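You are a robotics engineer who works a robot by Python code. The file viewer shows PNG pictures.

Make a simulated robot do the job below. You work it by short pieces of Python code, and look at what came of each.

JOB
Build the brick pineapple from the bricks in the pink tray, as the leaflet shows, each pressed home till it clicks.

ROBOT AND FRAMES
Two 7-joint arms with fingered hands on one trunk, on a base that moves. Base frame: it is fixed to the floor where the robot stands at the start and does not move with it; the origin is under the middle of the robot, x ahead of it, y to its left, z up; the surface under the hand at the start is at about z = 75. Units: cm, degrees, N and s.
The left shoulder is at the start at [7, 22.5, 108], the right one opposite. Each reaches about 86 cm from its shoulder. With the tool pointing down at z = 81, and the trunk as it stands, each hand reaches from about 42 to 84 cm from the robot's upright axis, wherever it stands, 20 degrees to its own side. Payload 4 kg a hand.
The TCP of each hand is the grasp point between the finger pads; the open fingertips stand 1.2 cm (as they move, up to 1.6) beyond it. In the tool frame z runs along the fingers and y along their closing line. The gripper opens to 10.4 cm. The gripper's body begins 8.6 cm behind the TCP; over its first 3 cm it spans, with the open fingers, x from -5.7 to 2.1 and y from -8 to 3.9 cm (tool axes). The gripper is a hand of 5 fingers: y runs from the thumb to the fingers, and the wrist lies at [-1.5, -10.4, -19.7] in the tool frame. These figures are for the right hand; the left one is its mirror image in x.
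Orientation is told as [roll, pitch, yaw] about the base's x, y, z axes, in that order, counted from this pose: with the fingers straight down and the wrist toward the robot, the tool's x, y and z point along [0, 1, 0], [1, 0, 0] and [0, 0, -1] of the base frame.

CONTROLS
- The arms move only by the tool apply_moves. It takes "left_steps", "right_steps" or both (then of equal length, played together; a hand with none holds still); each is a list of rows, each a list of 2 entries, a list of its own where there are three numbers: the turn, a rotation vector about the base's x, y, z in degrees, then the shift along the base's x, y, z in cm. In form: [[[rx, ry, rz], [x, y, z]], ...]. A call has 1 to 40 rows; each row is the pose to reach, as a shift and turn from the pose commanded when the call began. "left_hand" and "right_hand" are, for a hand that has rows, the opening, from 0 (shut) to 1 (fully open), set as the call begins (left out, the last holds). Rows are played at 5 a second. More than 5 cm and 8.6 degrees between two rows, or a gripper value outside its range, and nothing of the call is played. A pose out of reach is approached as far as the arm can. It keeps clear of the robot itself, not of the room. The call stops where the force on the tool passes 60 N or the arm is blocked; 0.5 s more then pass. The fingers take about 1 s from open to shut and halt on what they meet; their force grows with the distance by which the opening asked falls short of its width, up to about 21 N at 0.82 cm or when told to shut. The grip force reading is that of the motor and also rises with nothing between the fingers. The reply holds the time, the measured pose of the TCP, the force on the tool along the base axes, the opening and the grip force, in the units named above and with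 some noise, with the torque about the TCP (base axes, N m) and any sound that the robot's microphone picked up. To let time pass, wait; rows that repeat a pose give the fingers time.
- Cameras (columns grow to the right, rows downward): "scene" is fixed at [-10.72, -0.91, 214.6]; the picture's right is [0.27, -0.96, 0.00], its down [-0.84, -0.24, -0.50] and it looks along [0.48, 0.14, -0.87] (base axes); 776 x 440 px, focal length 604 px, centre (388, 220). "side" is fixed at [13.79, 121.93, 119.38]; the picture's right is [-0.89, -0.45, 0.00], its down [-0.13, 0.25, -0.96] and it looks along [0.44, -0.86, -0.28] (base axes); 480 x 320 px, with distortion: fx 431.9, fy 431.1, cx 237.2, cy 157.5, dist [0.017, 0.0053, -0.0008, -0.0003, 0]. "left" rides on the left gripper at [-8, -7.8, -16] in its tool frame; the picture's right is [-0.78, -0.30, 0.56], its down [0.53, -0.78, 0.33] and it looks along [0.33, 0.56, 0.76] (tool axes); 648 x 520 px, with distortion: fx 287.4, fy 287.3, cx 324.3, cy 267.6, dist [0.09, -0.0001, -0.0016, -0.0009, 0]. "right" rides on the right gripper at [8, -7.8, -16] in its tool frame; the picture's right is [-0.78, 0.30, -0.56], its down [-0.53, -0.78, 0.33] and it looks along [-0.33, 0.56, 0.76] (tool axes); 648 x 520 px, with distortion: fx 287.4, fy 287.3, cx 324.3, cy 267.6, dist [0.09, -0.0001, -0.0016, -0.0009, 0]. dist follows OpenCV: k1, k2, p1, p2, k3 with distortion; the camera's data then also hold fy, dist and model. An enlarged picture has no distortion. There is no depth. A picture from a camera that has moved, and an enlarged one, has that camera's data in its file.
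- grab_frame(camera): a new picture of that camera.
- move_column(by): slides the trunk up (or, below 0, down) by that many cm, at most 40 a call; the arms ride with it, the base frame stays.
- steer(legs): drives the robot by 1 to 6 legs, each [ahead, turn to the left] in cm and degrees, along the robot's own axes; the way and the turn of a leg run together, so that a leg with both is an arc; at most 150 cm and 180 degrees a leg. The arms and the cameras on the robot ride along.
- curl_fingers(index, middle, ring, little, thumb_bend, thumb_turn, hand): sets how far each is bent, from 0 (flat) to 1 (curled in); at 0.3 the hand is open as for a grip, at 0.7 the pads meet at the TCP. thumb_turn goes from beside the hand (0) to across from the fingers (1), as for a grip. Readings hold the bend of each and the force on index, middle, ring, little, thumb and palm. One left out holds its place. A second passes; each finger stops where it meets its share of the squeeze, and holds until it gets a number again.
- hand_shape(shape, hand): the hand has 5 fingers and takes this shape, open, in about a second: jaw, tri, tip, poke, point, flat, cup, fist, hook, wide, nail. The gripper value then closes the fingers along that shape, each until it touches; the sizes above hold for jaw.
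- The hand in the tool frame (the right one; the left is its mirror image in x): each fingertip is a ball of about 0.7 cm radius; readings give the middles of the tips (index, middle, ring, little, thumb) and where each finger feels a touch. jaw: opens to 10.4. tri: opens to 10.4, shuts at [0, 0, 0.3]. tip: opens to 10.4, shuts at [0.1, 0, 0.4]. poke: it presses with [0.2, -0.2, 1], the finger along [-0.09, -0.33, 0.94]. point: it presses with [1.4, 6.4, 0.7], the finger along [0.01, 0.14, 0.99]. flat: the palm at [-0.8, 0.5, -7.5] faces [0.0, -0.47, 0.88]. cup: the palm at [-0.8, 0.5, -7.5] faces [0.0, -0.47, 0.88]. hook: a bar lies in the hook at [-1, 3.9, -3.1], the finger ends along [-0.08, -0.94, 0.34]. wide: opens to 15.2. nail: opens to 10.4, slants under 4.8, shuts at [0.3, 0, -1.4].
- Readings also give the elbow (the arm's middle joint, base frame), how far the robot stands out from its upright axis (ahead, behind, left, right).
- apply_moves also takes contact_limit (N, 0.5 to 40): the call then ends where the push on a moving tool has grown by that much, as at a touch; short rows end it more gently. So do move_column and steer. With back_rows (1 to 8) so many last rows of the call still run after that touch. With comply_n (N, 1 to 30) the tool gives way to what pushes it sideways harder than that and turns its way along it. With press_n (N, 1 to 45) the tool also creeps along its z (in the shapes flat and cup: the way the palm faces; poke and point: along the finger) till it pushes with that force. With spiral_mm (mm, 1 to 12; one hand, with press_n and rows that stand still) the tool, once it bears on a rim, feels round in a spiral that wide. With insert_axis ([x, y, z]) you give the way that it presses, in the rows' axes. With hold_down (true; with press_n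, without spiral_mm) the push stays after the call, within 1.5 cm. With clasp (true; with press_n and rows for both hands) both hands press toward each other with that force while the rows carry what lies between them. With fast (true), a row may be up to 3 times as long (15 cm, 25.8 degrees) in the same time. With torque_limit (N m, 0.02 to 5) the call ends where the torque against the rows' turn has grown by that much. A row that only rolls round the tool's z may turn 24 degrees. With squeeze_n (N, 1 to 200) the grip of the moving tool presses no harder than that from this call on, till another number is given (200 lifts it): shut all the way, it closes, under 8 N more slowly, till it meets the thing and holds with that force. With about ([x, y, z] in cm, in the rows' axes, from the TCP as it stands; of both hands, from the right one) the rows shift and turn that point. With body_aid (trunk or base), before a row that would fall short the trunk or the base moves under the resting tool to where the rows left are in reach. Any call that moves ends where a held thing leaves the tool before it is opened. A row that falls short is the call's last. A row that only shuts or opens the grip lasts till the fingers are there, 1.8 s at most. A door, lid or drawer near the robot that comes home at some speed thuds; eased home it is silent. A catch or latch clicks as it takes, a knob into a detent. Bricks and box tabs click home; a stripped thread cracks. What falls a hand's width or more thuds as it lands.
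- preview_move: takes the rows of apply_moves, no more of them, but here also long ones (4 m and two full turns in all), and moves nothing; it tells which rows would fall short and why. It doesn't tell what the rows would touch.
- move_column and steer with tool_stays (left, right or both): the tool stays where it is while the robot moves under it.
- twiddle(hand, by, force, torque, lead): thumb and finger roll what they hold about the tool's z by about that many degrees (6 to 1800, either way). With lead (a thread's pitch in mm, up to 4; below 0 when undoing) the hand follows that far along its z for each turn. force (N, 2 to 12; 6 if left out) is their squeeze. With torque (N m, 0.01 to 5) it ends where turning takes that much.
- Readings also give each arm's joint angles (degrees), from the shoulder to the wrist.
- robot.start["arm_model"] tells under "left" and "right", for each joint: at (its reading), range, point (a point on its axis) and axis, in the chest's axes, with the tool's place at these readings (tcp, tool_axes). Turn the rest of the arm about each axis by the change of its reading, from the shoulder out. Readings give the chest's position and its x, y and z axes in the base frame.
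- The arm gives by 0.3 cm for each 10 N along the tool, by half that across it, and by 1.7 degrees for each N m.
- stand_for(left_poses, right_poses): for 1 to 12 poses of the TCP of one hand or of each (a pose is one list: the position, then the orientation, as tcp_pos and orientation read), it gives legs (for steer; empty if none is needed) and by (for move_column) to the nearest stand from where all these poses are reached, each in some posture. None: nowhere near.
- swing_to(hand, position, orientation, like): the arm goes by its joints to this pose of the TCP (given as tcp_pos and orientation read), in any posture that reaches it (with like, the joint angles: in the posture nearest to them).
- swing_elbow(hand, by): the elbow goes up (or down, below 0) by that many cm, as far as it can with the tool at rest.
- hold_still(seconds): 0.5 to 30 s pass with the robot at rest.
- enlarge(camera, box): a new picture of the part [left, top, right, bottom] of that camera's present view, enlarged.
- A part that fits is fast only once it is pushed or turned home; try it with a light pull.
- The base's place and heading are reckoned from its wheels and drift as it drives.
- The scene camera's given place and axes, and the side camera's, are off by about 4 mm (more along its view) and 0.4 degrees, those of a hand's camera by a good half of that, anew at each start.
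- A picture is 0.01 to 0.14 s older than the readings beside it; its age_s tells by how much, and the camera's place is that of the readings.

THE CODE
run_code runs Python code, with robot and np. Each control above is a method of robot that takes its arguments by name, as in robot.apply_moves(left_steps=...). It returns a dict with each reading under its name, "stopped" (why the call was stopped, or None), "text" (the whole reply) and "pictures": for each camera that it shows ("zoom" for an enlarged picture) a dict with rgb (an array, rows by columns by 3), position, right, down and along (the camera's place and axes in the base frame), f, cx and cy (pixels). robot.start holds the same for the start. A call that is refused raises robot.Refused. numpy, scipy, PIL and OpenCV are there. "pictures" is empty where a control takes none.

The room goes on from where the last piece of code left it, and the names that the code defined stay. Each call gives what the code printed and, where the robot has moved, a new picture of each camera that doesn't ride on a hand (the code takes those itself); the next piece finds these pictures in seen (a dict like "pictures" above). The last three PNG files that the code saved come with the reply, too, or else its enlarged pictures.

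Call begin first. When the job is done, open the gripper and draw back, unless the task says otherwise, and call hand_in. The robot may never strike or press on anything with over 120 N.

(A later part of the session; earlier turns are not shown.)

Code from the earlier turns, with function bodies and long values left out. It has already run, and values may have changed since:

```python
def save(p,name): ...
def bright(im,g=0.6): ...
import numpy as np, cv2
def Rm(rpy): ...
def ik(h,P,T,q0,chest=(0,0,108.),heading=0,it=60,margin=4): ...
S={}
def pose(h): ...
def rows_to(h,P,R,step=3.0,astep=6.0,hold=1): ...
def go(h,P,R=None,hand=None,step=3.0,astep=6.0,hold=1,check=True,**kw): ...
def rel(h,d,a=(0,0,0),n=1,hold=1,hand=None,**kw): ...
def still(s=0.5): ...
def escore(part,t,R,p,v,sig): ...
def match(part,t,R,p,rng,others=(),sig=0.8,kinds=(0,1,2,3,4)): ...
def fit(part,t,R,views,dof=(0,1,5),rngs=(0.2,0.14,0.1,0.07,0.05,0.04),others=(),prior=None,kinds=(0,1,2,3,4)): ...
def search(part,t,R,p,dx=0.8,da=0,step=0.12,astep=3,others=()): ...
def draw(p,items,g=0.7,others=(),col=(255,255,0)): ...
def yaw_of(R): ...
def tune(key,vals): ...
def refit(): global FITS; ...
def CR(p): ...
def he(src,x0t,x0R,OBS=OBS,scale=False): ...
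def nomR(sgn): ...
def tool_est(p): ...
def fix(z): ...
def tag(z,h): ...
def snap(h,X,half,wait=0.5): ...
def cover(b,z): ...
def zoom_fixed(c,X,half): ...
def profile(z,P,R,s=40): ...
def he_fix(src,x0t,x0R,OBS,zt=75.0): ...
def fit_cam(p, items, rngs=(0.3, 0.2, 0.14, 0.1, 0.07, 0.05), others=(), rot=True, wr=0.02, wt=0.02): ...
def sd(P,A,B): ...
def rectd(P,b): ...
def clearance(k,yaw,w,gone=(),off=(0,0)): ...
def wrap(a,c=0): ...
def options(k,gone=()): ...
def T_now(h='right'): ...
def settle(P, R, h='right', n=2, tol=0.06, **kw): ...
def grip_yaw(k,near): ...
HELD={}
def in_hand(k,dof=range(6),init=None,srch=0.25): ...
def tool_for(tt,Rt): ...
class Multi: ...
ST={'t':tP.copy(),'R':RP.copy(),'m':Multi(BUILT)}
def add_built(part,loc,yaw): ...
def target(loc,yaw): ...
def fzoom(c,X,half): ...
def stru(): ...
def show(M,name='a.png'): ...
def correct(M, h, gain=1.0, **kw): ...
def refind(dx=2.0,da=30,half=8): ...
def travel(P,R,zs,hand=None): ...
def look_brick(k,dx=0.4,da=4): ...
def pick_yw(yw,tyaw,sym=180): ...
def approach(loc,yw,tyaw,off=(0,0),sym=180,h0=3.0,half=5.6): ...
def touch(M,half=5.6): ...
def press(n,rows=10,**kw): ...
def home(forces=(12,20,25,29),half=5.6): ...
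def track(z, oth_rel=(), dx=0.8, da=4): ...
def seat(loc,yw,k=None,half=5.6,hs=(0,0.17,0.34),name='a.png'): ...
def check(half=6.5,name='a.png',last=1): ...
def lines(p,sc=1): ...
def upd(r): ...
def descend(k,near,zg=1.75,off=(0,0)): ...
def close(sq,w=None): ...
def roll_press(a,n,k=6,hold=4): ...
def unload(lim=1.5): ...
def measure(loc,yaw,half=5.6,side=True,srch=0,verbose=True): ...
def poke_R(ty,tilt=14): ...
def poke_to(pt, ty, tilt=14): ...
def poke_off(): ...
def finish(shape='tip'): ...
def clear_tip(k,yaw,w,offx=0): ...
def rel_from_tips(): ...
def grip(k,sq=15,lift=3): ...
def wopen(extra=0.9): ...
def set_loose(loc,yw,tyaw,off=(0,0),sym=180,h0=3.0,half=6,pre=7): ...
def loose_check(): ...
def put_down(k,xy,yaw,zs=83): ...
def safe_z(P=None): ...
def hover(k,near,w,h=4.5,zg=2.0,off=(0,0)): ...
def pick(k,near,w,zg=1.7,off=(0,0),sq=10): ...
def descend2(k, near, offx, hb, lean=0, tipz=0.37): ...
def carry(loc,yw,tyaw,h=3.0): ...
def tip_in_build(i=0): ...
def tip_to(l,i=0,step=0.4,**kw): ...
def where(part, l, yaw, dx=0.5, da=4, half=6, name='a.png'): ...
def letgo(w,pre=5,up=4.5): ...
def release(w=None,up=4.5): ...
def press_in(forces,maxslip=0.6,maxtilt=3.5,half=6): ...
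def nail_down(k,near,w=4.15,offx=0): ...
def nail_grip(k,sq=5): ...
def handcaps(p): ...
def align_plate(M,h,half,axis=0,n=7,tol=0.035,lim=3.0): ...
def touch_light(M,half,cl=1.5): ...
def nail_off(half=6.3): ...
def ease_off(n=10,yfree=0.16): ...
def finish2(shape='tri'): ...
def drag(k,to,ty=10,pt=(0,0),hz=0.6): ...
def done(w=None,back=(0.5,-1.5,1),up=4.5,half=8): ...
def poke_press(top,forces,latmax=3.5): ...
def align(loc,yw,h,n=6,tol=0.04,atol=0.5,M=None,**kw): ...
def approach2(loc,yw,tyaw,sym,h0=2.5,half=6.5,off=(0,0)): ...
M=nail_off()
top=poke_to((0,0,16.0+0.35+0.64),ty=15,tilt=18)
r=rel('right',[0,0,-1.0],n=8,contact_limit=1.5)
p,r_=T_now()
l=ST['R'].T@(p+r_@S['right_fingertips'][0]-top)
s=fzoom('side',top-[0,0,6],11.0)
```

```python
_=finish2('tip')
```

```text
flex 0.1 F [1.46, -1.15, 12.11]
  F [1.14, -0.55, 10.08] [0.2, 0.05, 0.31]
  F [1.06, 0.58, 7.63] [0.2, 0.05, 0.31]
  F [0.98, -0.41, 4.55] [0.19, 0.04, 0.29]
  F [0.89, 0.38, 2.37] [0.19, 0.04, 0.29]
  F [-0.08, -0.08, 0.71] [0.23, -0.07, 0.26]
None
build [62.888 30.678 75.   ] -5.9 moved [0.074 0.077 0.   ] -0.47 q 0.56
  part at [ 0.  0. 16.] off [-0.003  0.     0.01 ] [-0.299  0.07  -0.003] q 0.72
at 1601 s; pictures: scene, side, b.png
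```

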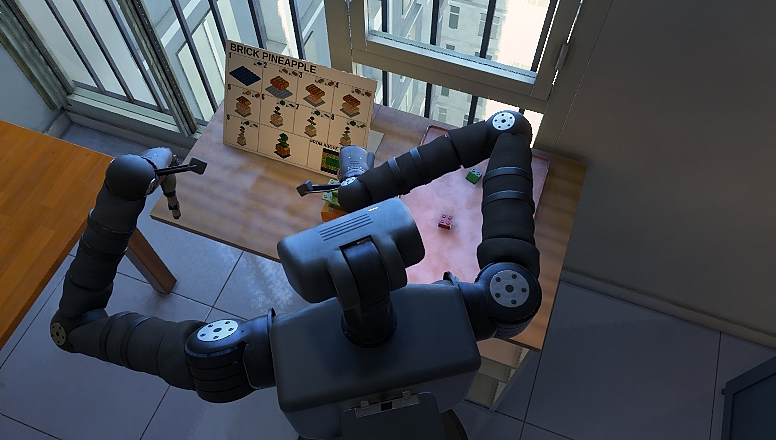

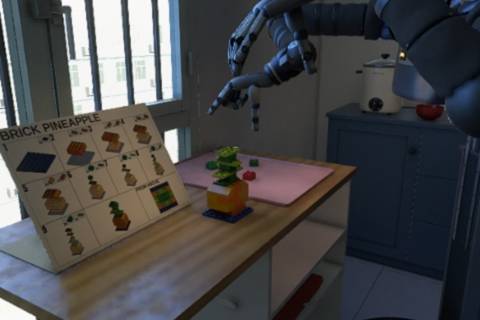

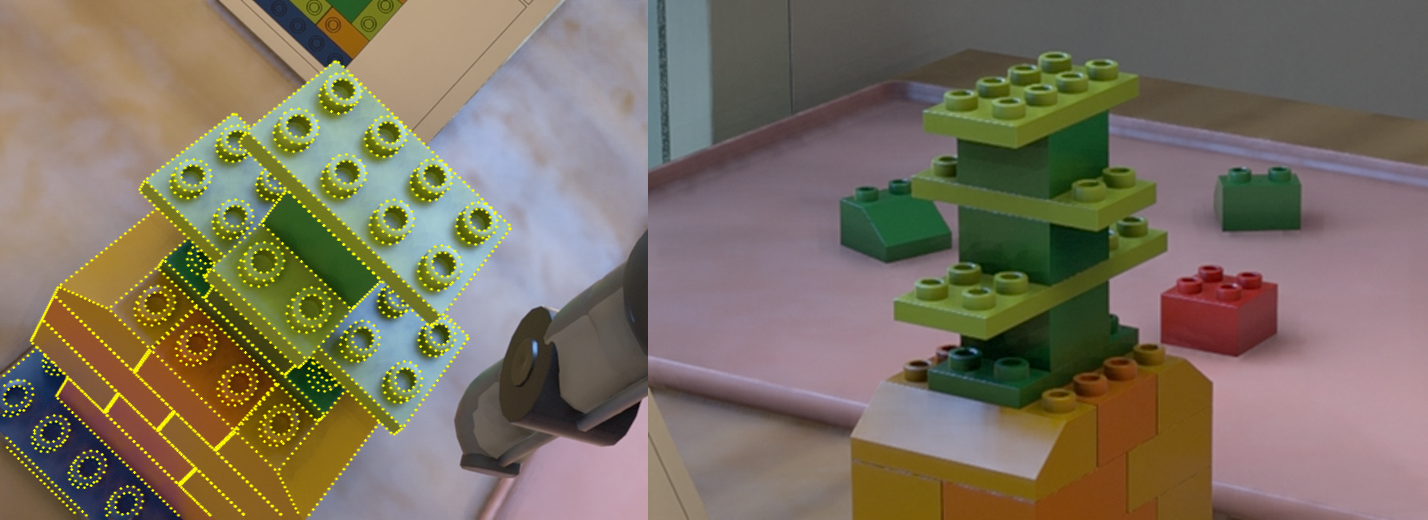

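```python
c=np.array(S['chest position']); print(c)
for P,y in (((74,-9.4,76.8),31),((85,0.3,76.8),65)):
    for ch in (114,118,122):
        c[2]=ch; q,e=ik('right',np.array(P,float),Rm([0,0,y]),S['right_joint angles'],c,27.7); print(ch,P,y,q.round(0),round(e,2))
go('right',[70,8,99],25,hand=4.8/10.4); go('right',[73,-6,85],31)
pick('gS_b',31,4.8,zg=1.52,off=(0.15,0),sq=10)
print(S.get('right_touch'))
```

```text
[ 13.82   7.39 122.75]
114 (74, -9.4, 76.8) 31 [ 50.  87. -82. 110.  47. -30.  44.] 0.0
118 (74, -9.4, 76.8) 31 [ 45.  83. -82. 106.  39. -26.  50.] 0.0
122 (74, -9.4, 76.8) 31 [ 42.  79. -83. 100.  31. -23.  57.] 0.0
114 (85, 0.3, 76.8) 65 [  79.   60. -106.   71.  -58.   33.  134.] 0.0
118 (85, 0.3, 76.8) 65 [  73.   57. -104.   66.  -53.   31.  127.] 0.0
122 (85, 0.3, 76.8) 65 [  67.   54. -103.   60.  -47.   29.  120.] 0.0
q [83.6, 81.3, -124.3, 105.8, 33.1, -22.9, 62.1] elbow [51.08, -34.94, 120.79]
gS_b seen [73.965 -9.348 75.37 ] -149.17 q 0.86 moved [-0.022  0.079  0.   ]
  to go [-0.238 -0.115  0.153] brick z 75.37 q 0.93 tool [-0.105  0.249 -0.051]
  to go [-0.055 -0.064 -0.033] brick z 75.46 q 0.91 tool [-0.123  0.192  0.011]
expected [-0.173 -0.075  1.553]
  w 2.66 gf 9.5 [9.6, 0.0, 0.0, 0.0, 9.5, 0.1] [[0.05, 2.02, 0.39], [-0.89, -0.3, -5.66], [0.03, -2.11, 0.27]] [-0.08, 0.05, 0.6]
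  w 2.66 gf 10.1 [9.6, 0.1, 0.0, 0.0, 9.5, 0.1] [[0.05, 2.02, 0.39], [-0.9, -0.14, -5.89], [0.03, -2.11, 0.27]] [0.01, 0.09, -0.39]
r pos [73.75, -9.27, 79.87] ori [-0.1, 0.2, 30.9] F [0.8, -0.2, 0.1] w 2.66 ff [9.5, 0.0, 0.1, 0.0, 9.5, 0.1] stop: None []
in hand [-0.221 -0.046  1.498] world tilt/yaw [   0.469   -0.752 -149.693] q 0.96
[[-0.02, 1.62, 0.4], None, None, None, [0.04, -1.52, 0.32]]
at 1617 s; pictures: scene, side, a.png
```

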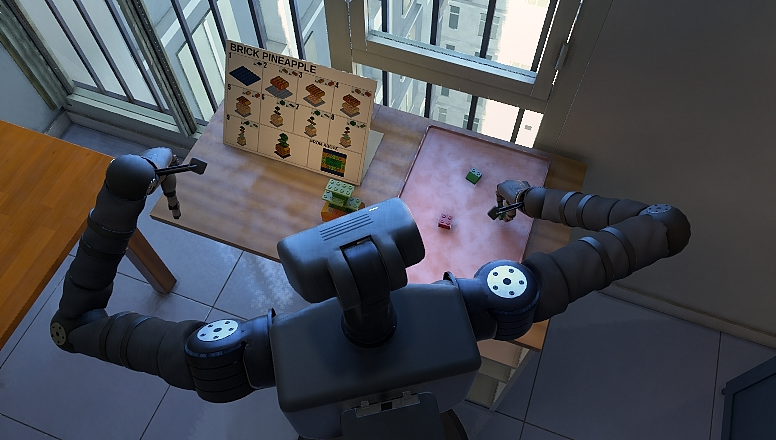

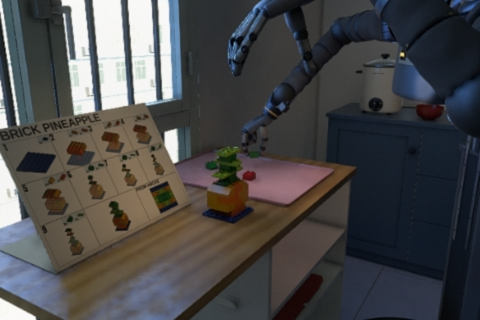

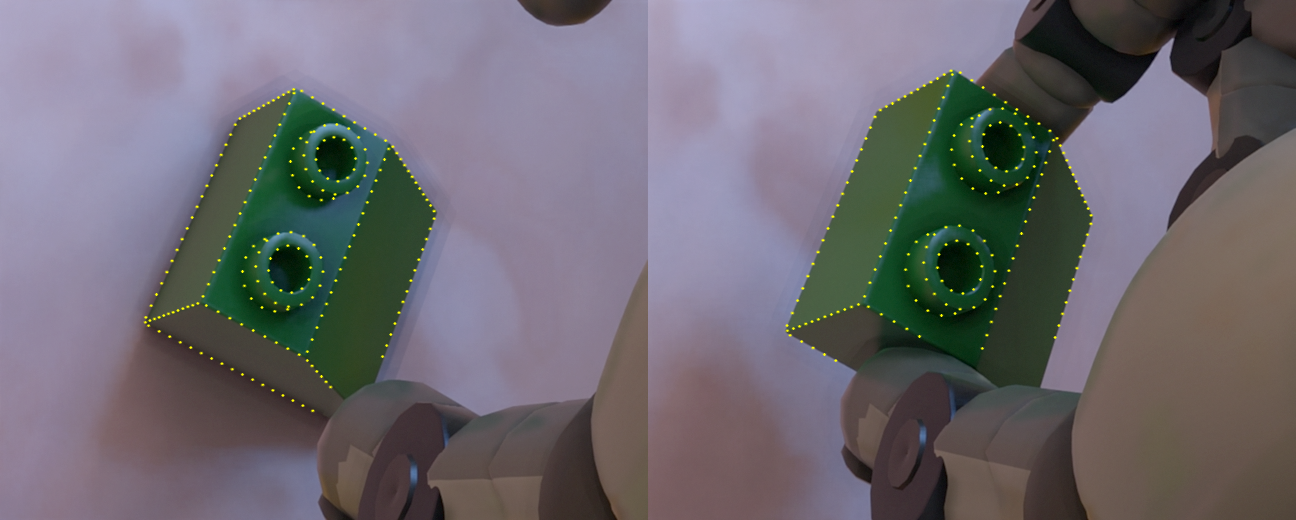

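```python
go('right',[72,0,90],15); go('right',[67,12,99],-5); print(safe_z())
M=approach2((0,-1.6,16.64),180,-5,360)
correct(M,1.0,contact_limit=2)
M=align(HELD['loc'],HELD['yw'],0.65,half=6.5); show(M)
if np.linalg.norm(M['e'][:2])<0.05: M=touch_light(M,6.5,cl=2)
```

```text
97.14
tool [62.774 29.294 95.64 ] [ 0.359 -0.588 -5.352]
q [89.1, 14.3, -102.2, 99.7, 54.4, -96.8, 120.0] [61.69, -0.3, 121.76]
err [-0.16  -0.051  2.495] rot [-0.17 -0.26  0.77] | cam1 [-0.12 -0.08  2.43] | q 0.91 0.71 build q 0.63 0.60 moved [ 0.04 -0.03 -0.07] rel [-0.14 -0.06  1.49]
err [-0.024 -0.032  0.977] rot [-0.05  0.24  0.59] | cam1 [-0.01 -0.04  0.96] | q 0.91 0.69 build q 0.63 0.62 moved [-0.1  -0.01 -0.06] rel [-0.18 -0.06  1.49]
err [-0.033 -0.006  0.6  ] rot [-0.23  0.33  1.13] | cam1 [-0.03 -0.01  0.6 ] | q 0.91 0.70 build q 0.62 0.62 moved [ 0.01 -0.05 -0.07] rel [-0.21 -0.07  1.49]
err [0.01  0.043 0.681] rot [ 0.07 -0.19 -0.05] | cam1 [-0.    0.05  0.69] | q 0.93 0.73 build q 0.63 0.61 moved [-0.01  0.01 -0.07] rel [-0.19 -0.06  1.5 ]
err [ 0.078 -0.004  0.641] rot [-0.09  0.25  0.03] | cam1 [0.06 0.   0.65] | q 0.87 0.70 build q 0.63 0.62 moved [-0.08 -0.05  0.1 ] rel [-0.19 -0.05  1.5 ]
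err [-0.002  0.001  0.63 ] rot [ 0.05 -0.11 -0.16] | cam1 [ 0.01 -0.01  0.61] | q 0.87 0.73 build q 0.62 0.61 moved [ 0.07  0.02 -0.04] rel [-0.19 -0.06  1.5 ]
not stopped
err [-0.015 -0.011  0.371] rot [-0.5  -0.3  -0.13] | cam1 [-0.   -0.02  0.35] | q 0.92 0.71 build q 0.63 0.63 moved [-0.01 -0.   -0.07] rel [-0.18 -0.08  1.48]
[0.06, -0.28, 1.48] [10.0, 0.0, 0.0, 0.1, 10.0, 0.0]
at 1634 s; pictures: scene, side, a.png
```

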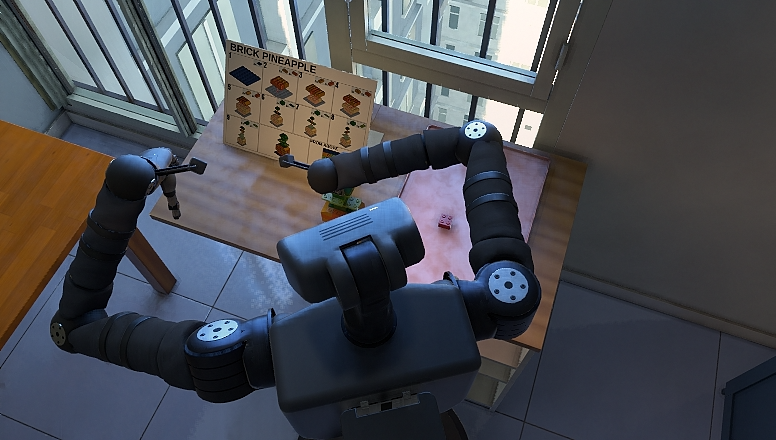

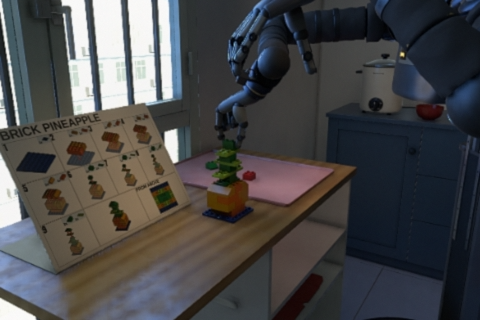

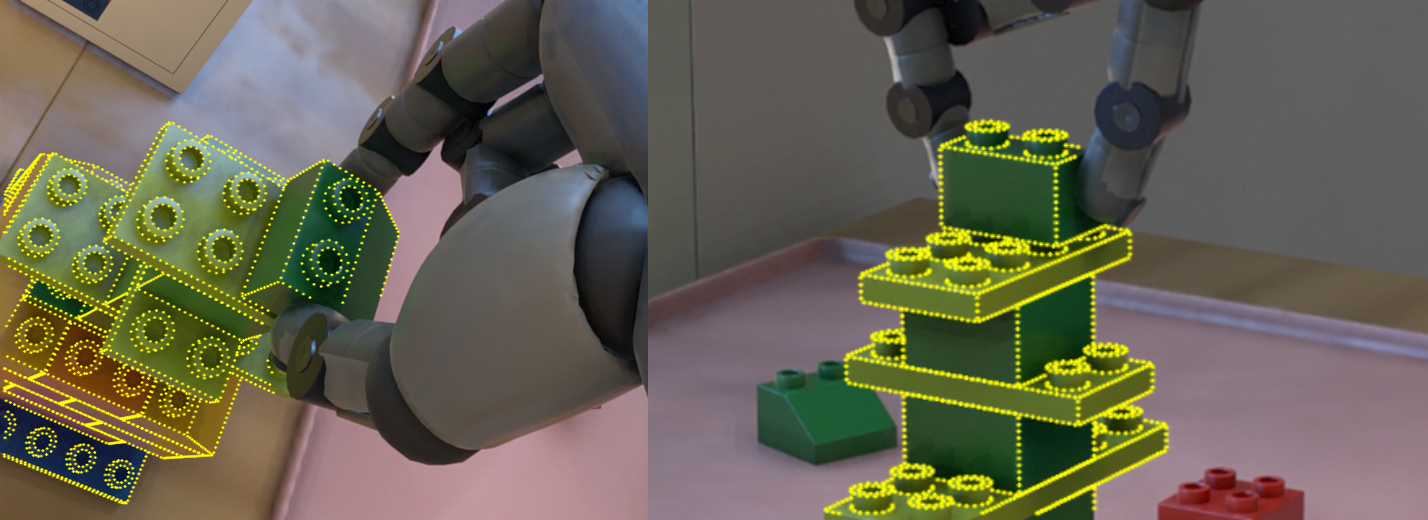

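```python
M,ck=press_in((5,9,12,15),maxtilt=2.5,half=6.5); print(ck)
s=fzoom('side',ST['t']+[0,0,10],12.0); save(bright(s['rgb'],0.7),'b.png')
```

```text
press 5 z [62.71, 29.14, 93.3] F [-0.9, 0.6, 5.0] [-0.13, -0.04, 4.03] w 2.21 []
err [-0.175  0.228  0.293] rot [-1.48 -0.57 -6.66] | cam1 [-0.09  0.17  0.18] | q 0.85 0.62 build q 0.15 0.41 moved [ 0.11  0.18 -4.95] rel [ 0.   -0.18  1.32]
press 9 z [62.7, 29.15, 93.21] F [-1.7, -0.3, 8.0] [-0.28, -0.07, 7.89] w 2.29 []
err [-0.019 -0.001  0.223] rot [-0.92 -1.14  0.81] | cam1 [-0.06  0.02  0.27] | q 0.88 0.68 build q 0.66 0.63 moved [ 0.09  0.18 -5.48] rel [ 0.01 -0.09  1.38]
   >> (1640.2, ['heard: click'])
press 12 z [62.77, 29.17, 93.1] F [-0.3, -1.6, 11.6] [-0.26, -0.8, 10.54] w 2.38 ['heard: click']
True
at 1640 s; pictures: scene, side, a.png, b.png
```

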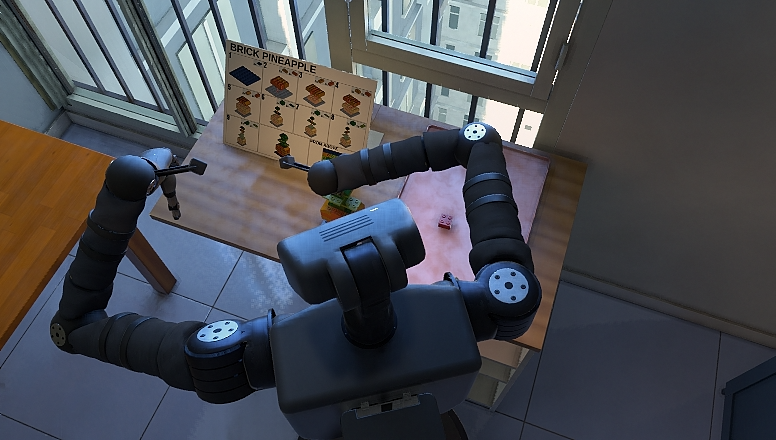

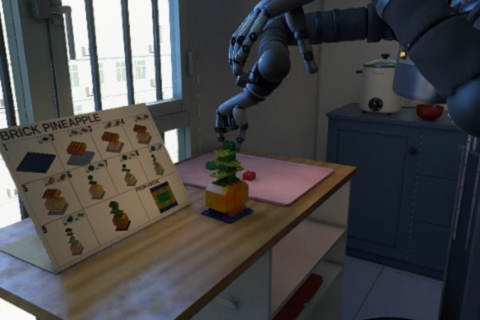

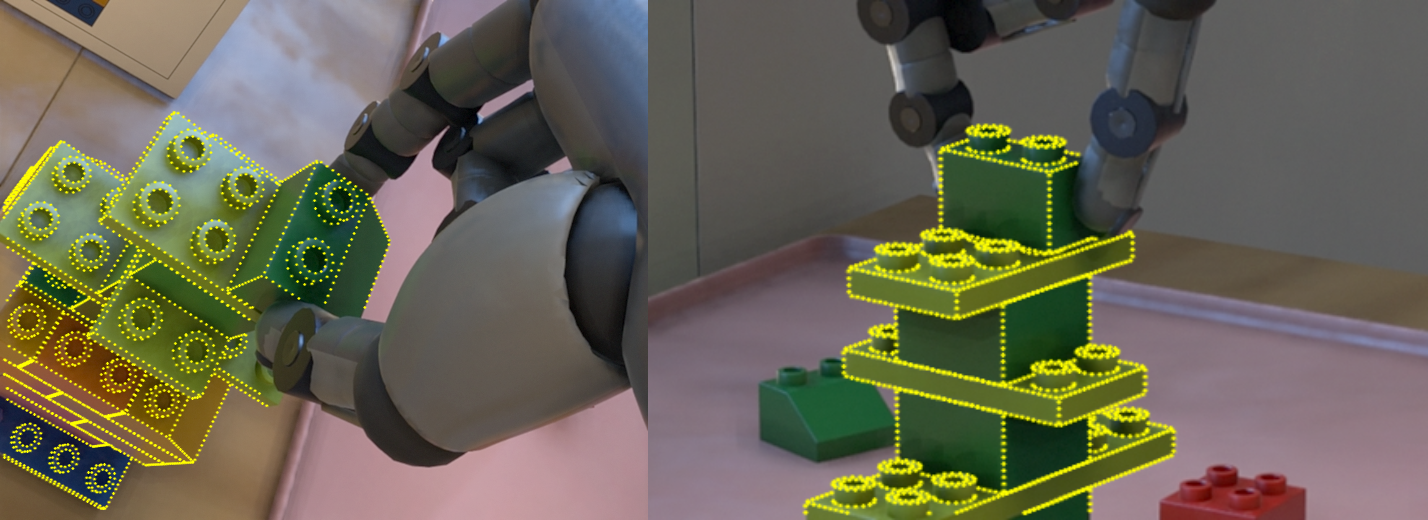

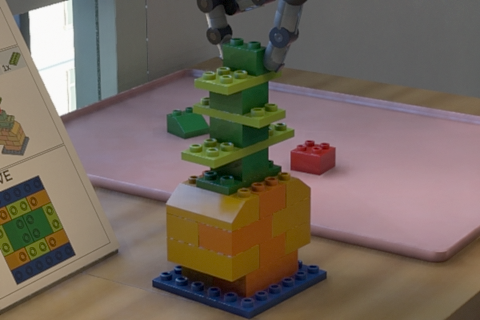

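```python
_=done(half=8,back=(0,-1.5,1))
```

```text
unloaded [0.12, -0.48, 3.18] [21.5, 0.1, 0.0, 0.0, 21.1, 0.1]
r pos [62.82, 29.18, 93.06] ori [0.6, -0.8, -7.0] F [0.3, 0.6, -1.2] w 4.14 ff [0.1, 0.0, 0.0, 0.1, 0.0, 0.0] stop: None ["right joints allow a turn about the tool's z of: [70.0, -90.0]"]
build [62.965 30.738 75.   ] -5.9 moved [-0.014 -0.075  0.   ] 5.63 q 0.57
  part at [ 0.   -1.6  16.64] off [-0.002 -0.003  0.013] [-0.483  0.113  0.605] q 0.68
at 1651 s; pictures: scene, side, b.png
```

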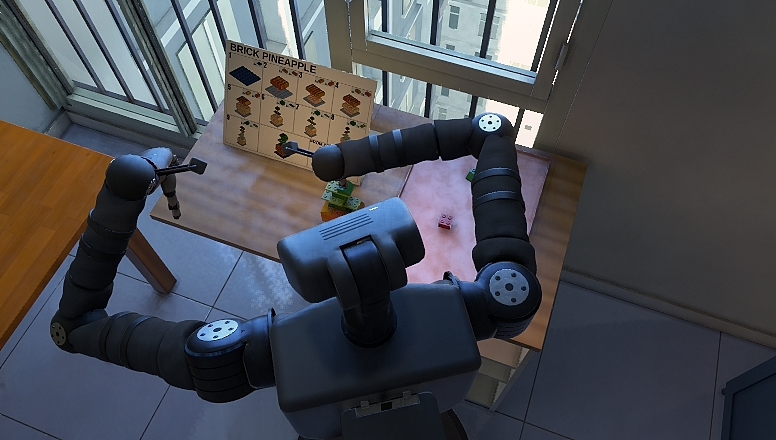

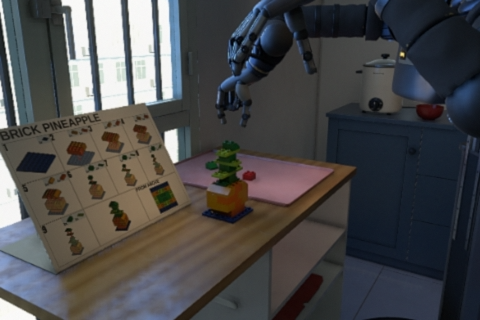

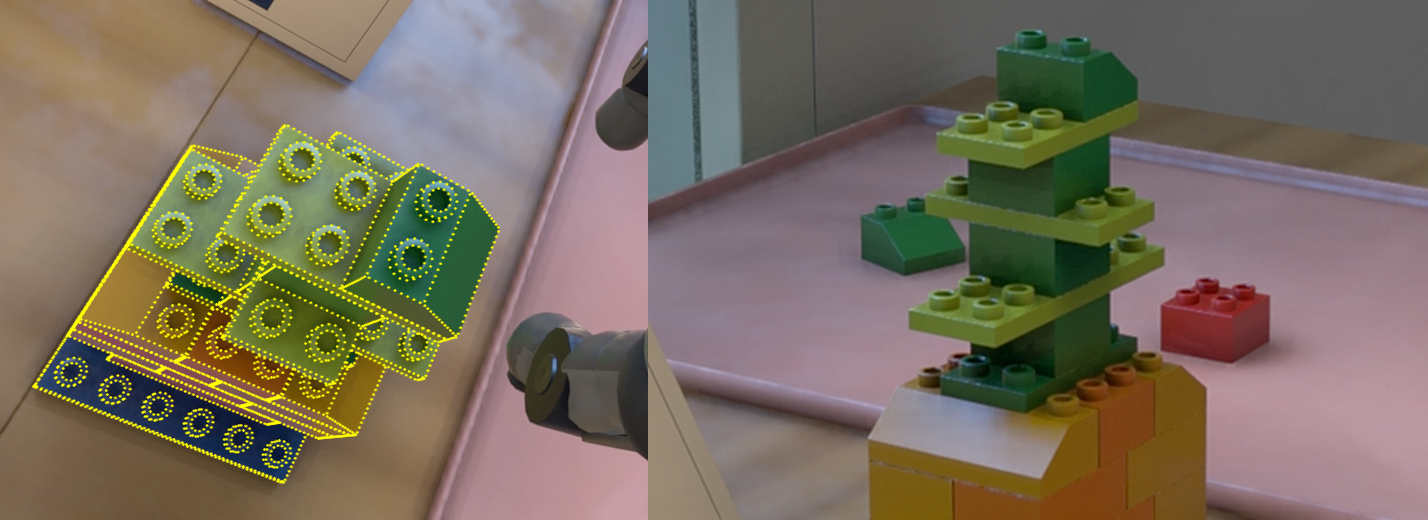

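```python
go('right',[68,10,100],10,hand=4.8/10.4); go('right',[77,2,88],30)
upd(robot.move_column(by=111-S['chest position'][2],tool_stays='right')); print(S['chest position'],S['right_joint angles'],S['right_elbow'])
rows=rows_to('right',np.array([85.1,0.2,83]),Rm([0,0,65]),3.0,6.0,1)
print(robot.preview_move(right_steps=rows)['text'][:400])
pick('gS_a',65,4.8,zg=1.52,off=(-0.15,0),sq=10)
print(S.get('right_touch'))
```

```text
[13.93, 7.25, 110.81] [100.8, 73.9, -107.6, 113.1, 63.7, -54.0, 46.7] [54.36, -31.95, 112.64]
every row is in reach
right fingertips at the last pose, as now bent (base frame): [[86.4, 3.1, 82.6], [85.7, -0.5, 87.7], [87.1, -1.4, 88.5], [88.0, -2.0, 89.2], [83.7, -2.7, 82.7]]
q [85.4, 64.6, -101.0, 77.6, 113.1, -42.5, -36.2] elbow [58.06, -27.94, 109.12]
gS_a seen [85.106  0.248 75.37 ] 65.31 q 0.91 moved [ 0.078 -0.004  0.   ]
  to go [-0.05  -0.11  -0.014] brick z 75.32 q 0.89 tool [-0.24   0.174 -0.119]
  to go [-0.054 -0.102 -0.009] brick z 75.33 q 0.93 tool [-0.241  0.175 -0.12 ]
  to go [0.008 0.024 0.014] brick z 75.33 q 0.92 tool [-0.262  0.178 -0.105]
expected [0.16  0.029 1.505]
  w 2.67 gf 9.8 [9.3, 0.1, 0.0, 0.1, 9.2, 0.1] [[0.03, 1.86, 0.38], [-0.68, -0.33, -5.82], [-0.02, -2.29, 0.25]] [-0.02, 0.05, -0.56]
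  w 2.67 gf 9.8 [9.0, 0.0, 0.1, 0.0, 9.0, 0.0] [[0.03, 1.86, 0.38], [-0.68, -0.33, -5.82], [0.12, -2.3, 0.31]] [0.02, 0.27, 0.08]
r pos [85.16, 0.03, 79.75] ori [-0.2, 0.2, 65.2] F [-0.1, 0.6, -0.1] w 2.67 ff [9.0, 0.0, 0.0, 0.0, 8.9, 0.0] stop: None []
in hand [ 0.235 -0.193  1.463] world tilt/yaw [ 1.057 -0.178 65.191] q 0.89
[[-0.01, 1.4, 0.37], None, None, None, [0.06, -1.84, 0.31]]
at 1672 s; pictures: scene, side, a.png
```

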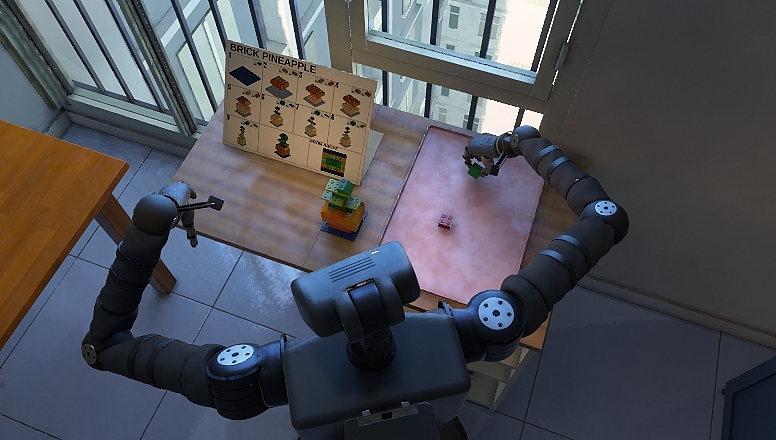

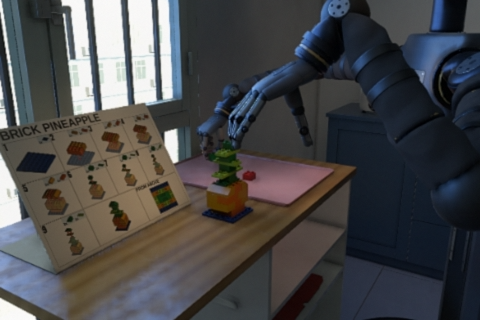

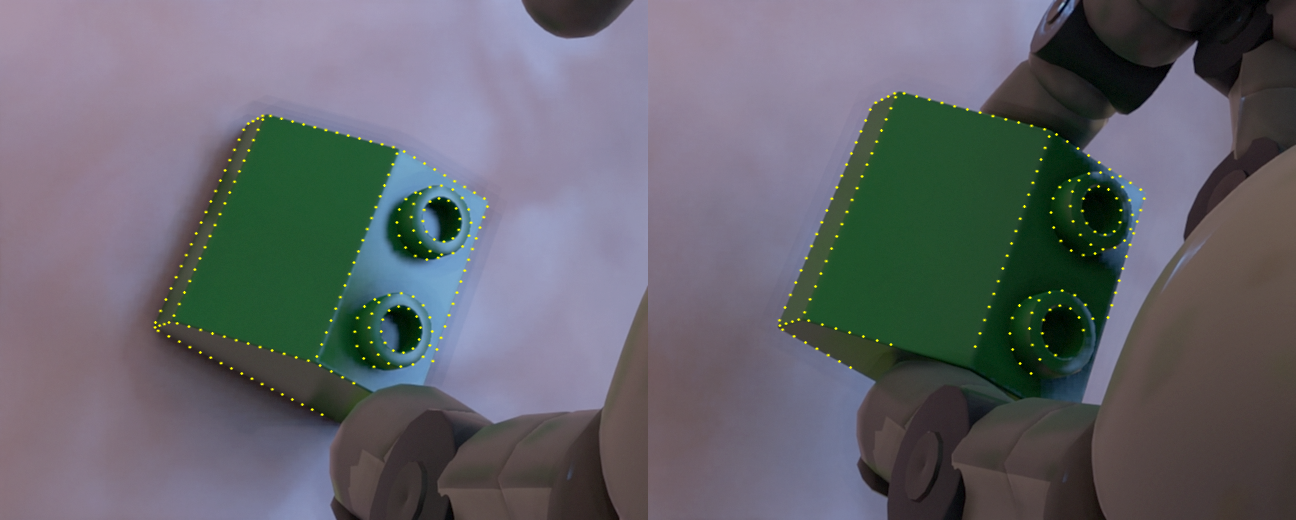

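```python
go('right',[77,2,88],30)
upd(robot.move_column(by=122-S['chest position'][2],tool_stays='right')); print(S['chest position'],safe_z())
go('right',[67,12,100],-5)
M=approach2((0,1.6,16.64),0,-5,360,h0=3.2,off=(0,0.3))
lo=np.array([0,1.9,16.64])
M=align(lo,HELD['yw'],2.8,M=M,tol=0.1,atol=1.0,half=6.5)
r=correct(M,0.85,contact_limit=1.5); print(r['stopped'])
M=measure(HELD['loc'],HELD['yw'],half=6.5); show(M); print(S['right_finger forces'])
```

```text
[13.95, 7.17, 121.77] 99.06
tool [63.339 32.407 96.307] [-1.318  0.3   -5.927]
q [92.2, 8.8, -101.7, 90.6, 59.6, -96.1, 115.9] [61.0, 2.98, 122.0]
err [0.13  0.05  3.174] rot [ 0.19  0.31 -0.39] | cam1 [ 0.22 -0.02  3.  ] | q 0.82 0.72 build q 0.63 0.56 moved [ 0.01 -0.02 -0.02] rel [ 0.29 -0.23  1.38]
err [0.101 0.054 2.83 ] rot [ 0.73  0.62 -1.18] | cam1 [ 0.18 -0.01  2.68] | q 0.79 0.67 build q 0.63 0.56 moved [-0.01 -0.06  0.03] rel [ 0.33 -0.17  1.37]
err [0.023 0.018 2.781] rot [0.33 0.29 0.  ] | cam1 [ 0.1  -0.05  2.62] | q 0.83 0.67 build q 0.63 0.57 moved [-0.02 -0.04 -0.03] rel [ 0.33 -0.16  1.37]
None
err [0.013 0.216 0.726] rot [-0.61 -0.85 -0.12] | cam1 [0.08 0.16 0.61] | q 0.79 0.68 build q 0.60 0.65 moved [-0.03  0.09 -0.01] rel [ 0.23 -0.16  1.43]
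[9.1, 0.0, 0.0, 0.1, 9.0, 0.1]
at 1686 s; pictures: scene, side, a.png
```

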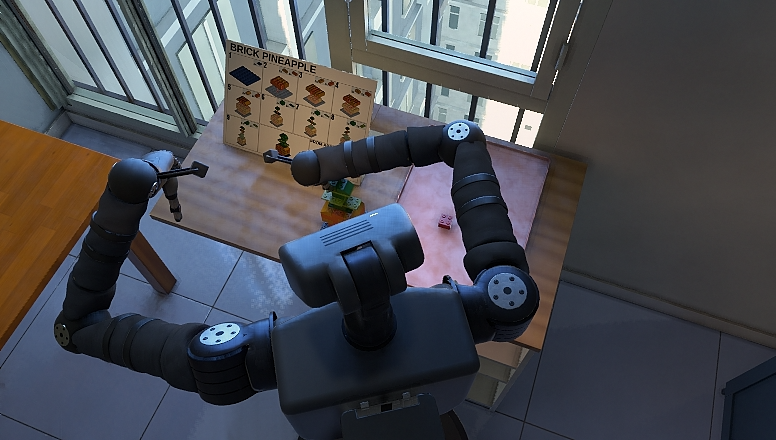

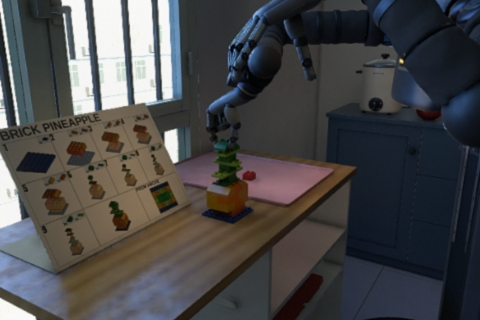

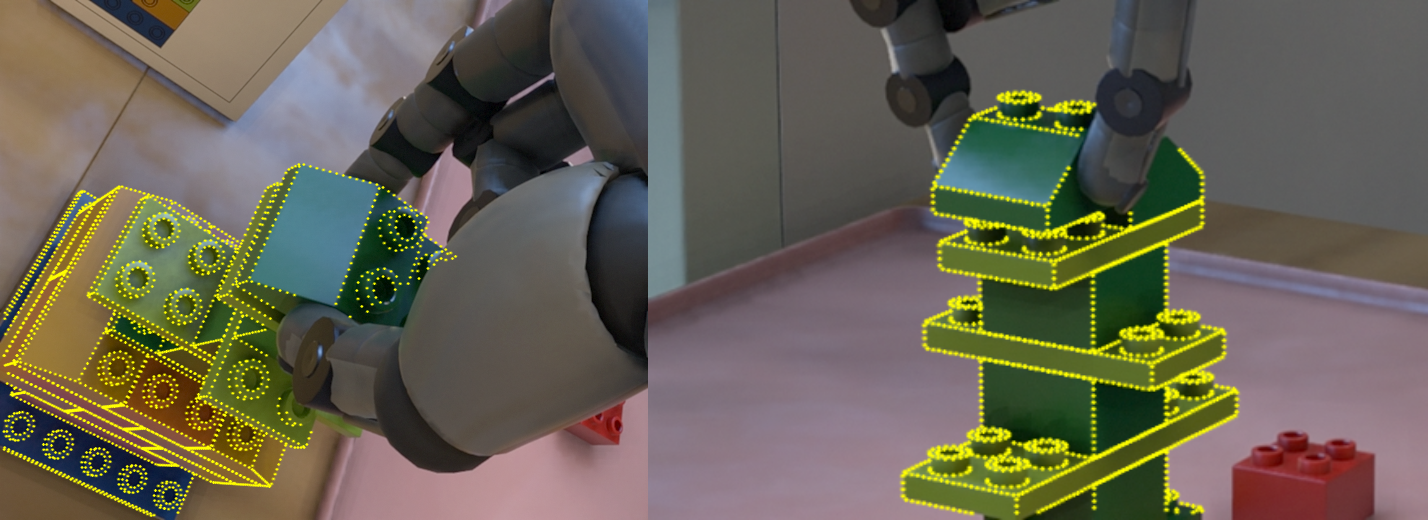

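```python
lo=np.array([0,1.625,16.64])
M=align(lo,HELD['yw'],0.62,half=6.5,tol=0.04); show(M)
if np.linalg.norm(M['e'][:2])<0.055: M=touch_light(M,6.5,cl=2)
```

```text
err [0.014 0.19  0.73 ] rot [-0.72 -0.65 -0.2 ] | cam1 [0.1  0.13 0.6 ] | q 0.80 0.65 build q 0.61 0.65 moved [ 0. -0.  0.] rel [ 0.24 -0.17  1.41]
err [ 0.046 -0.001  0.73 ] rot [-0.44  0.58  2.63] | cam1 [ 0.07 -0.03  0.66] | q 0.76 0.68 build q 0.62 0.63 moved [0.07 0.01 0.  ] rel [ 0.15 -0.18  1.39]
err [-0.027 -0.019  0.633] rot [-0.34 -0.27 -0.73] | cam1 [-0.   -0.05  0.57] | q 0.82 0.70 build q 0.60 0.63 moved [-0.05 -0.12 -0.06] rel [ 0.19 -0.18  1.4 ]
err [-0.038  0.026  0.616] rot [ 0.17 -0.27 -0.55] | cam1 [-0.   -0.01  0.53] | q 0.81 0.70 build q 0.62 0.64 moved [-0.03  0.09 -0.01] rel [ 0.19 -0.18  1.39]
err [-0.001 -0.025  0.585] rot [ 0.1  -0.1  -0.23] | cam1 [ 0.03 -0.06  0.51] | q 0.83 0.71 build q 0.62 0.64 moved [0.02 0.02 0.03] rel [ 0.19 -0.19  1.39]
stopped
err [0.076 0.072 0.421] rot [ 0.67 -0.37 -1.05] | cam1 [0.12 0.03 0.33] | q 0.85 0.69 build q 0.61 0.63 moved [ 0.04 -0.05  0.  ] rel [ 0.23 -0.16  1.4 ]
[-0.13, 0.07, 1.49] [9.7, 0.0, 0.0, 0.0, 9.9, 0.1]
at 1694 s; pictures: scene, side, a.png
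```

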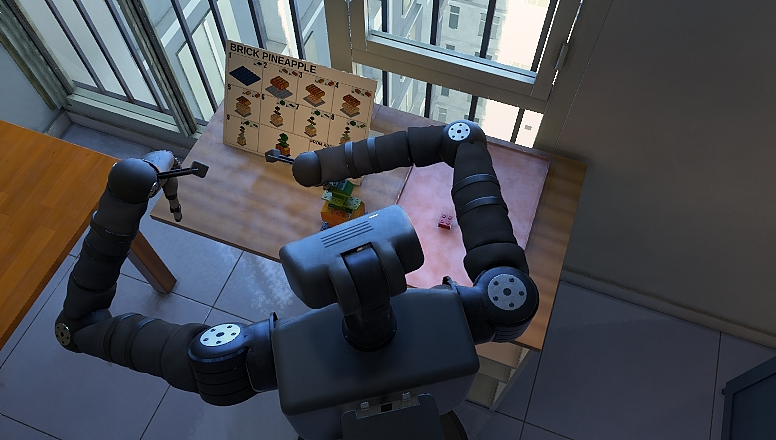

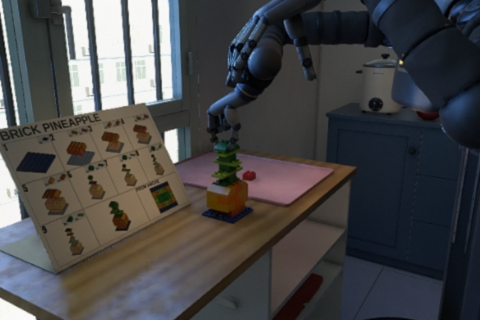

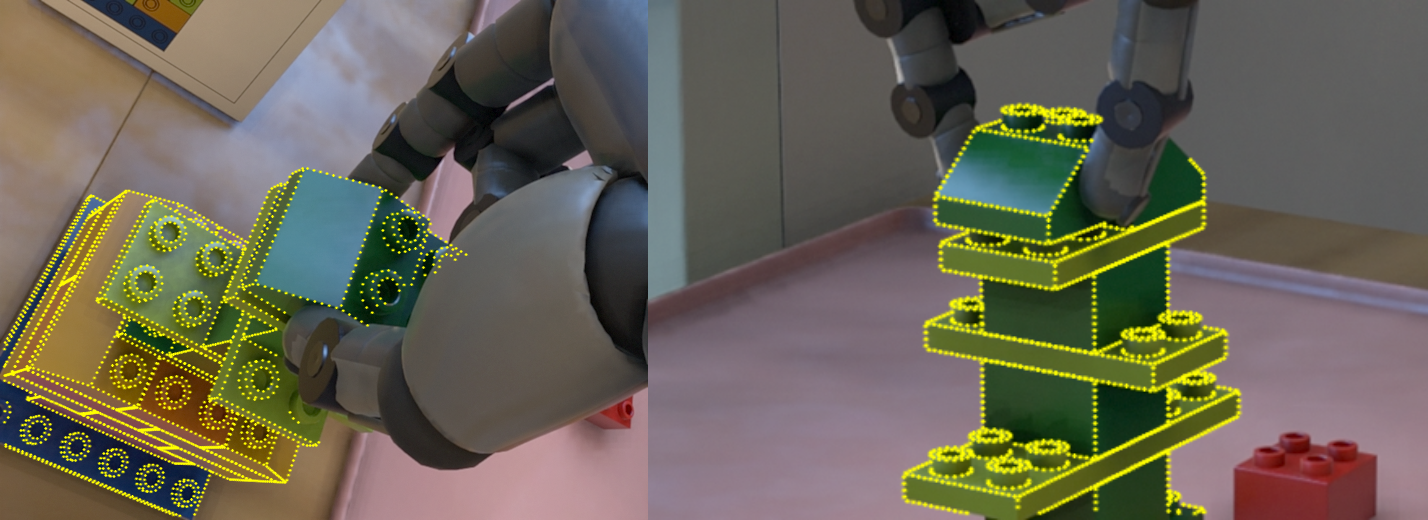

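```python
rel('right',[0,0,0.15],n=1,hold=2)
lo=np.array([0,1.61,16.64])
M=align(lo,HELD['yw'],0.53,half=6.5,tol=0.035)
for i in range(5):
    M2=dict(M); M2['e']=M['e']*[0.7,0.7,1]
    r=correct(M2,max(0.25,M['e'][2]-0.09),gain=0.4,contact_limit=1.5)
    M=measure(HELD['loc'],HELD['yw'],half=6.5); print(bool(r['stopped']),S['right_mean force'])
    if r['stopped'] or M['e'][2]<0.365 or S['right_mean force'][2]>1.5: break
show(M)
```

```text
err [0.085 0.084 0.527] rot [ 0.13 -0.63 -1.2 ] | cam1 [0.11 0.06 0.46] | q 0.82 0.70 build q 0.61 0.63 moved [-0.01 -0.01 -0.02] rel [ 0.22 -0.15  1.42]
err [ 0.041 -0.001  0.597] rot [ 0.2 -0.2 -0.3] | cam1 [ 0.06 -0.03  0.54] | q 0.82 0.70 build q 0.60 0.64 moved [ 0.01  0.01 -0.01] rel [ 0.22 -0.15  1.42]
err [-0.057 -0.012  0.474] rot [ 0.01 -0.1  -0.19] | cam1 [-0.03 -0.04  0.41] | q 0.84 0.72 build q 0.60 0.63 moved [ 0.02 -0.02 -0.01] rel [ 0.22 -0.15  1.43]
err [0.043 0.045 0.565] rot [ 0.02 -0.18 -0.26] | cam1 [0.07 0.01 0.49] | q 0.85 0.71 build q 0.61 0.64 moved [-0.04 -0.03 -0.01] rel [ 0.22 -0.15  1.43]
err [ 0.052 -0.029  0.554] rot [0.77 0.5  0.91] | cam1 [ 0.08 -0.06  0.48] | q 0.79 0.70 build q 0.61 0.62 moved [0.02 0.04 0.04] rel [ 0.22 -0.15  1.41]
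err [-0.021 -0.029  0.511] rot [-0.2   0.44  0.74] | cam1 [ 0.01 -0.06  0.44] | q 0.80 0.71 build q 0.60 0.63 moved [ 0.02 -0.01  0.04] rel [ 0.19 -0.14  1.42]
err [-0.082 -0.041  0.491] rot [-0.18  0.05  0.34] | cam1 [-0.03 -0.09  0.39] | q 0.81 0.71 build q 0.60 0.63 moved [-0.05  0.03  0.  ] rel [ 0.19 -0.14  1.42]
err [0.004 0.008 0.385] rot [-1.28  0.22 -0.33] | cam1 [ 0.06 -0.04  0.27] | q 0.82 0.70 build q 0.61 0.64 moved [ 0.01 -0.02 -0.02] rel [ 0.18 -0.15  1.41]
False [-0.54, -0.73, 0.34]
err [0.01  0.008 0.349] rot [-0.63 -0.16  0.12] | cam1 [ 0.07 -0.03  0.23] | q 0.79 0.70 build q 0.61 0.64 moved [-0.02  0.08 -0.43] rel [ 0.19 -0.15  1.4 ]
True [-0.63, -0.45, 0.26]
at 1706 s; pictures: scene, side, a.png
```

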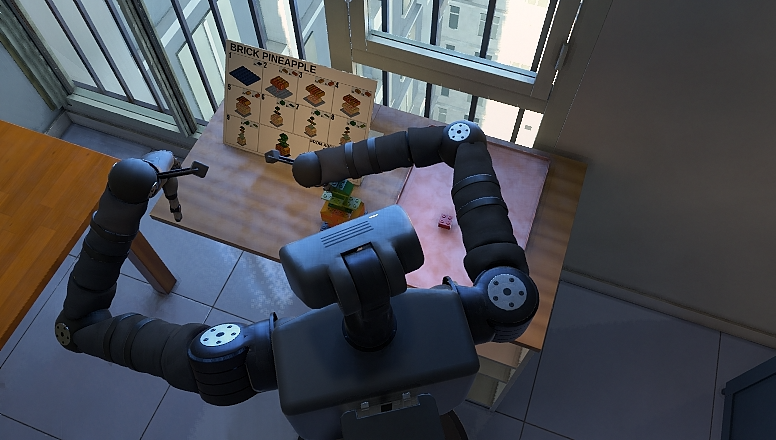

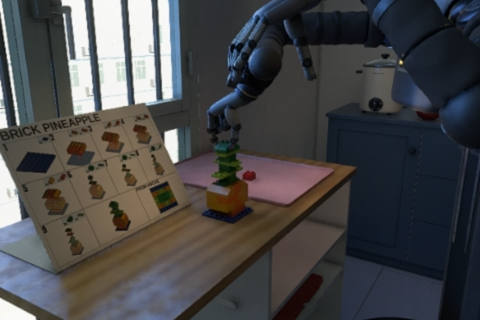

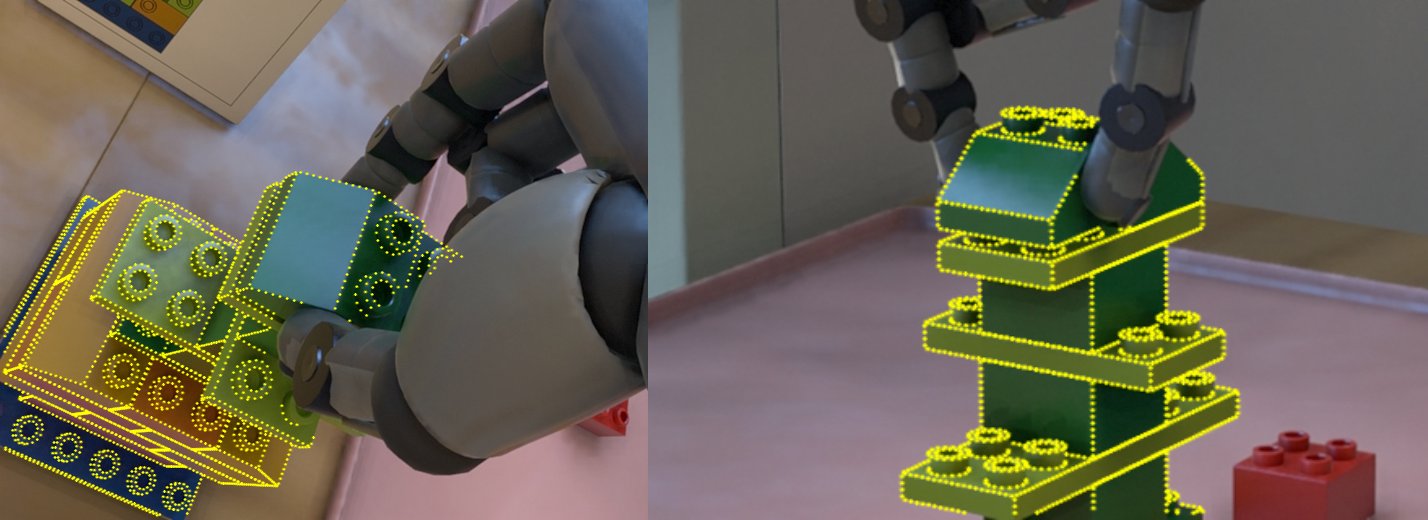

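```python
r=press(4,rows=8); M=measure(HELD['loc'],HELD['yw'],half=6.5)
assert np.linalg.norm(M['e'][:2])<0.06 and M['e'][2]<0.37
ck=False; z0=HELD['rel'][0][2]
for n in (8,11,13,15):
    r=press(n,rows=8,squeeze_n=17,hand=0)
    if 'click' in r['text']: ck=True; break
    M=measure(HELD['loc'],HELD['yw'],half=6.5); show(M)
    if z0-HELD['rel'][0][2]>0.5 or np.abs(M['a'][:2]).max()>2.5: break
print(ck,S['right_finger forces'])
s=fzoom('side',ST['t']+[0,0,10],12.0); save(bright(s['rgb'],0.7),'b.png')
```

```text
press 4 z [63.27, 32.15, 93.26] F [0.4, -0.9, 3.5] [-0.3, -0.59, 3.26] w 2.63 []
err [0.011 0.022 0.323] rot [ 0.19 -0.13  0.1 ] | cam1 [ 0.04 -0.01  0.25] | q 0.84 0.73 build q 0.57 0.65 moved [ 0.03 -0.    0.09] rel [ 0.19 -0.13  1.37]
press 8 z [63.23, 32.21, 93.32] F [-1.7, -1.6, 7.3] [-0.98, -1.43, 6.91] w 2.54 []
err [0.009 0.053 0.301] rot [0.11 0.69 0.49] | cam1 [0.07 0.01 0.21] | q 0.79 0.63 build q 0.53 0.63 moved [-0.02  0.07  0.03] rel [ 0.26 -0.1   1.33]
press 11 z [63.21, 32.18, 93.07] F [-0.8, -0.2, 10.4] [-0.87, -1.03, 9.17] w 2.55 []
   >> (1713.3, ['heard: click'])
err [-0.021  0.101  0.051] rot [-0.02  0.88 -0.04] | cam1 [0.01 0.07 0.  ] | q 0.76 0.51 build q 0.48 0.61 moved [-0.01 -0.08  0.02] rel [ 0.33 -0.12  1.27]
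   >> (1715.0, ['heard: pop'])
press 13 z [63.22, 32.21, 93.02] F [0.1, -0.6, 13.6] [-0.39, -1.2, 12.62] w 2.55 ['heard: pop']
err [ 0.095  0.156 -0.173] rot [-0.66  0.2   0.26] | cam1 [ 0.1   0.16 -0.17] | q 0.88 0.54 build q 0.48 0.61 moved [-0.01  0.01 -0.07] rel [ 0.25 -0.02  1.42]
press 15 z [63.12, 32.2, 92.86] F [-0.5, -1.1, 14.1] [-0.17, -0.65, 14.22] w 2.55 []
err [ 0.097  0.163 -0.161] rot [-0.6  -0.01  0.4 ] | cam1 [ 0.11  0.16 -0.17] | q 0.85 0.53 build q 0.48 0.60 moved [-0.02  0.05 -0.04] rel [ 0.26 -0.01  1.41]
False [17.5, 0.1, 0.0, 0.0, 17.7, 0.1]
at 1718 s; pictures: scene, side, a.png, b.png
```

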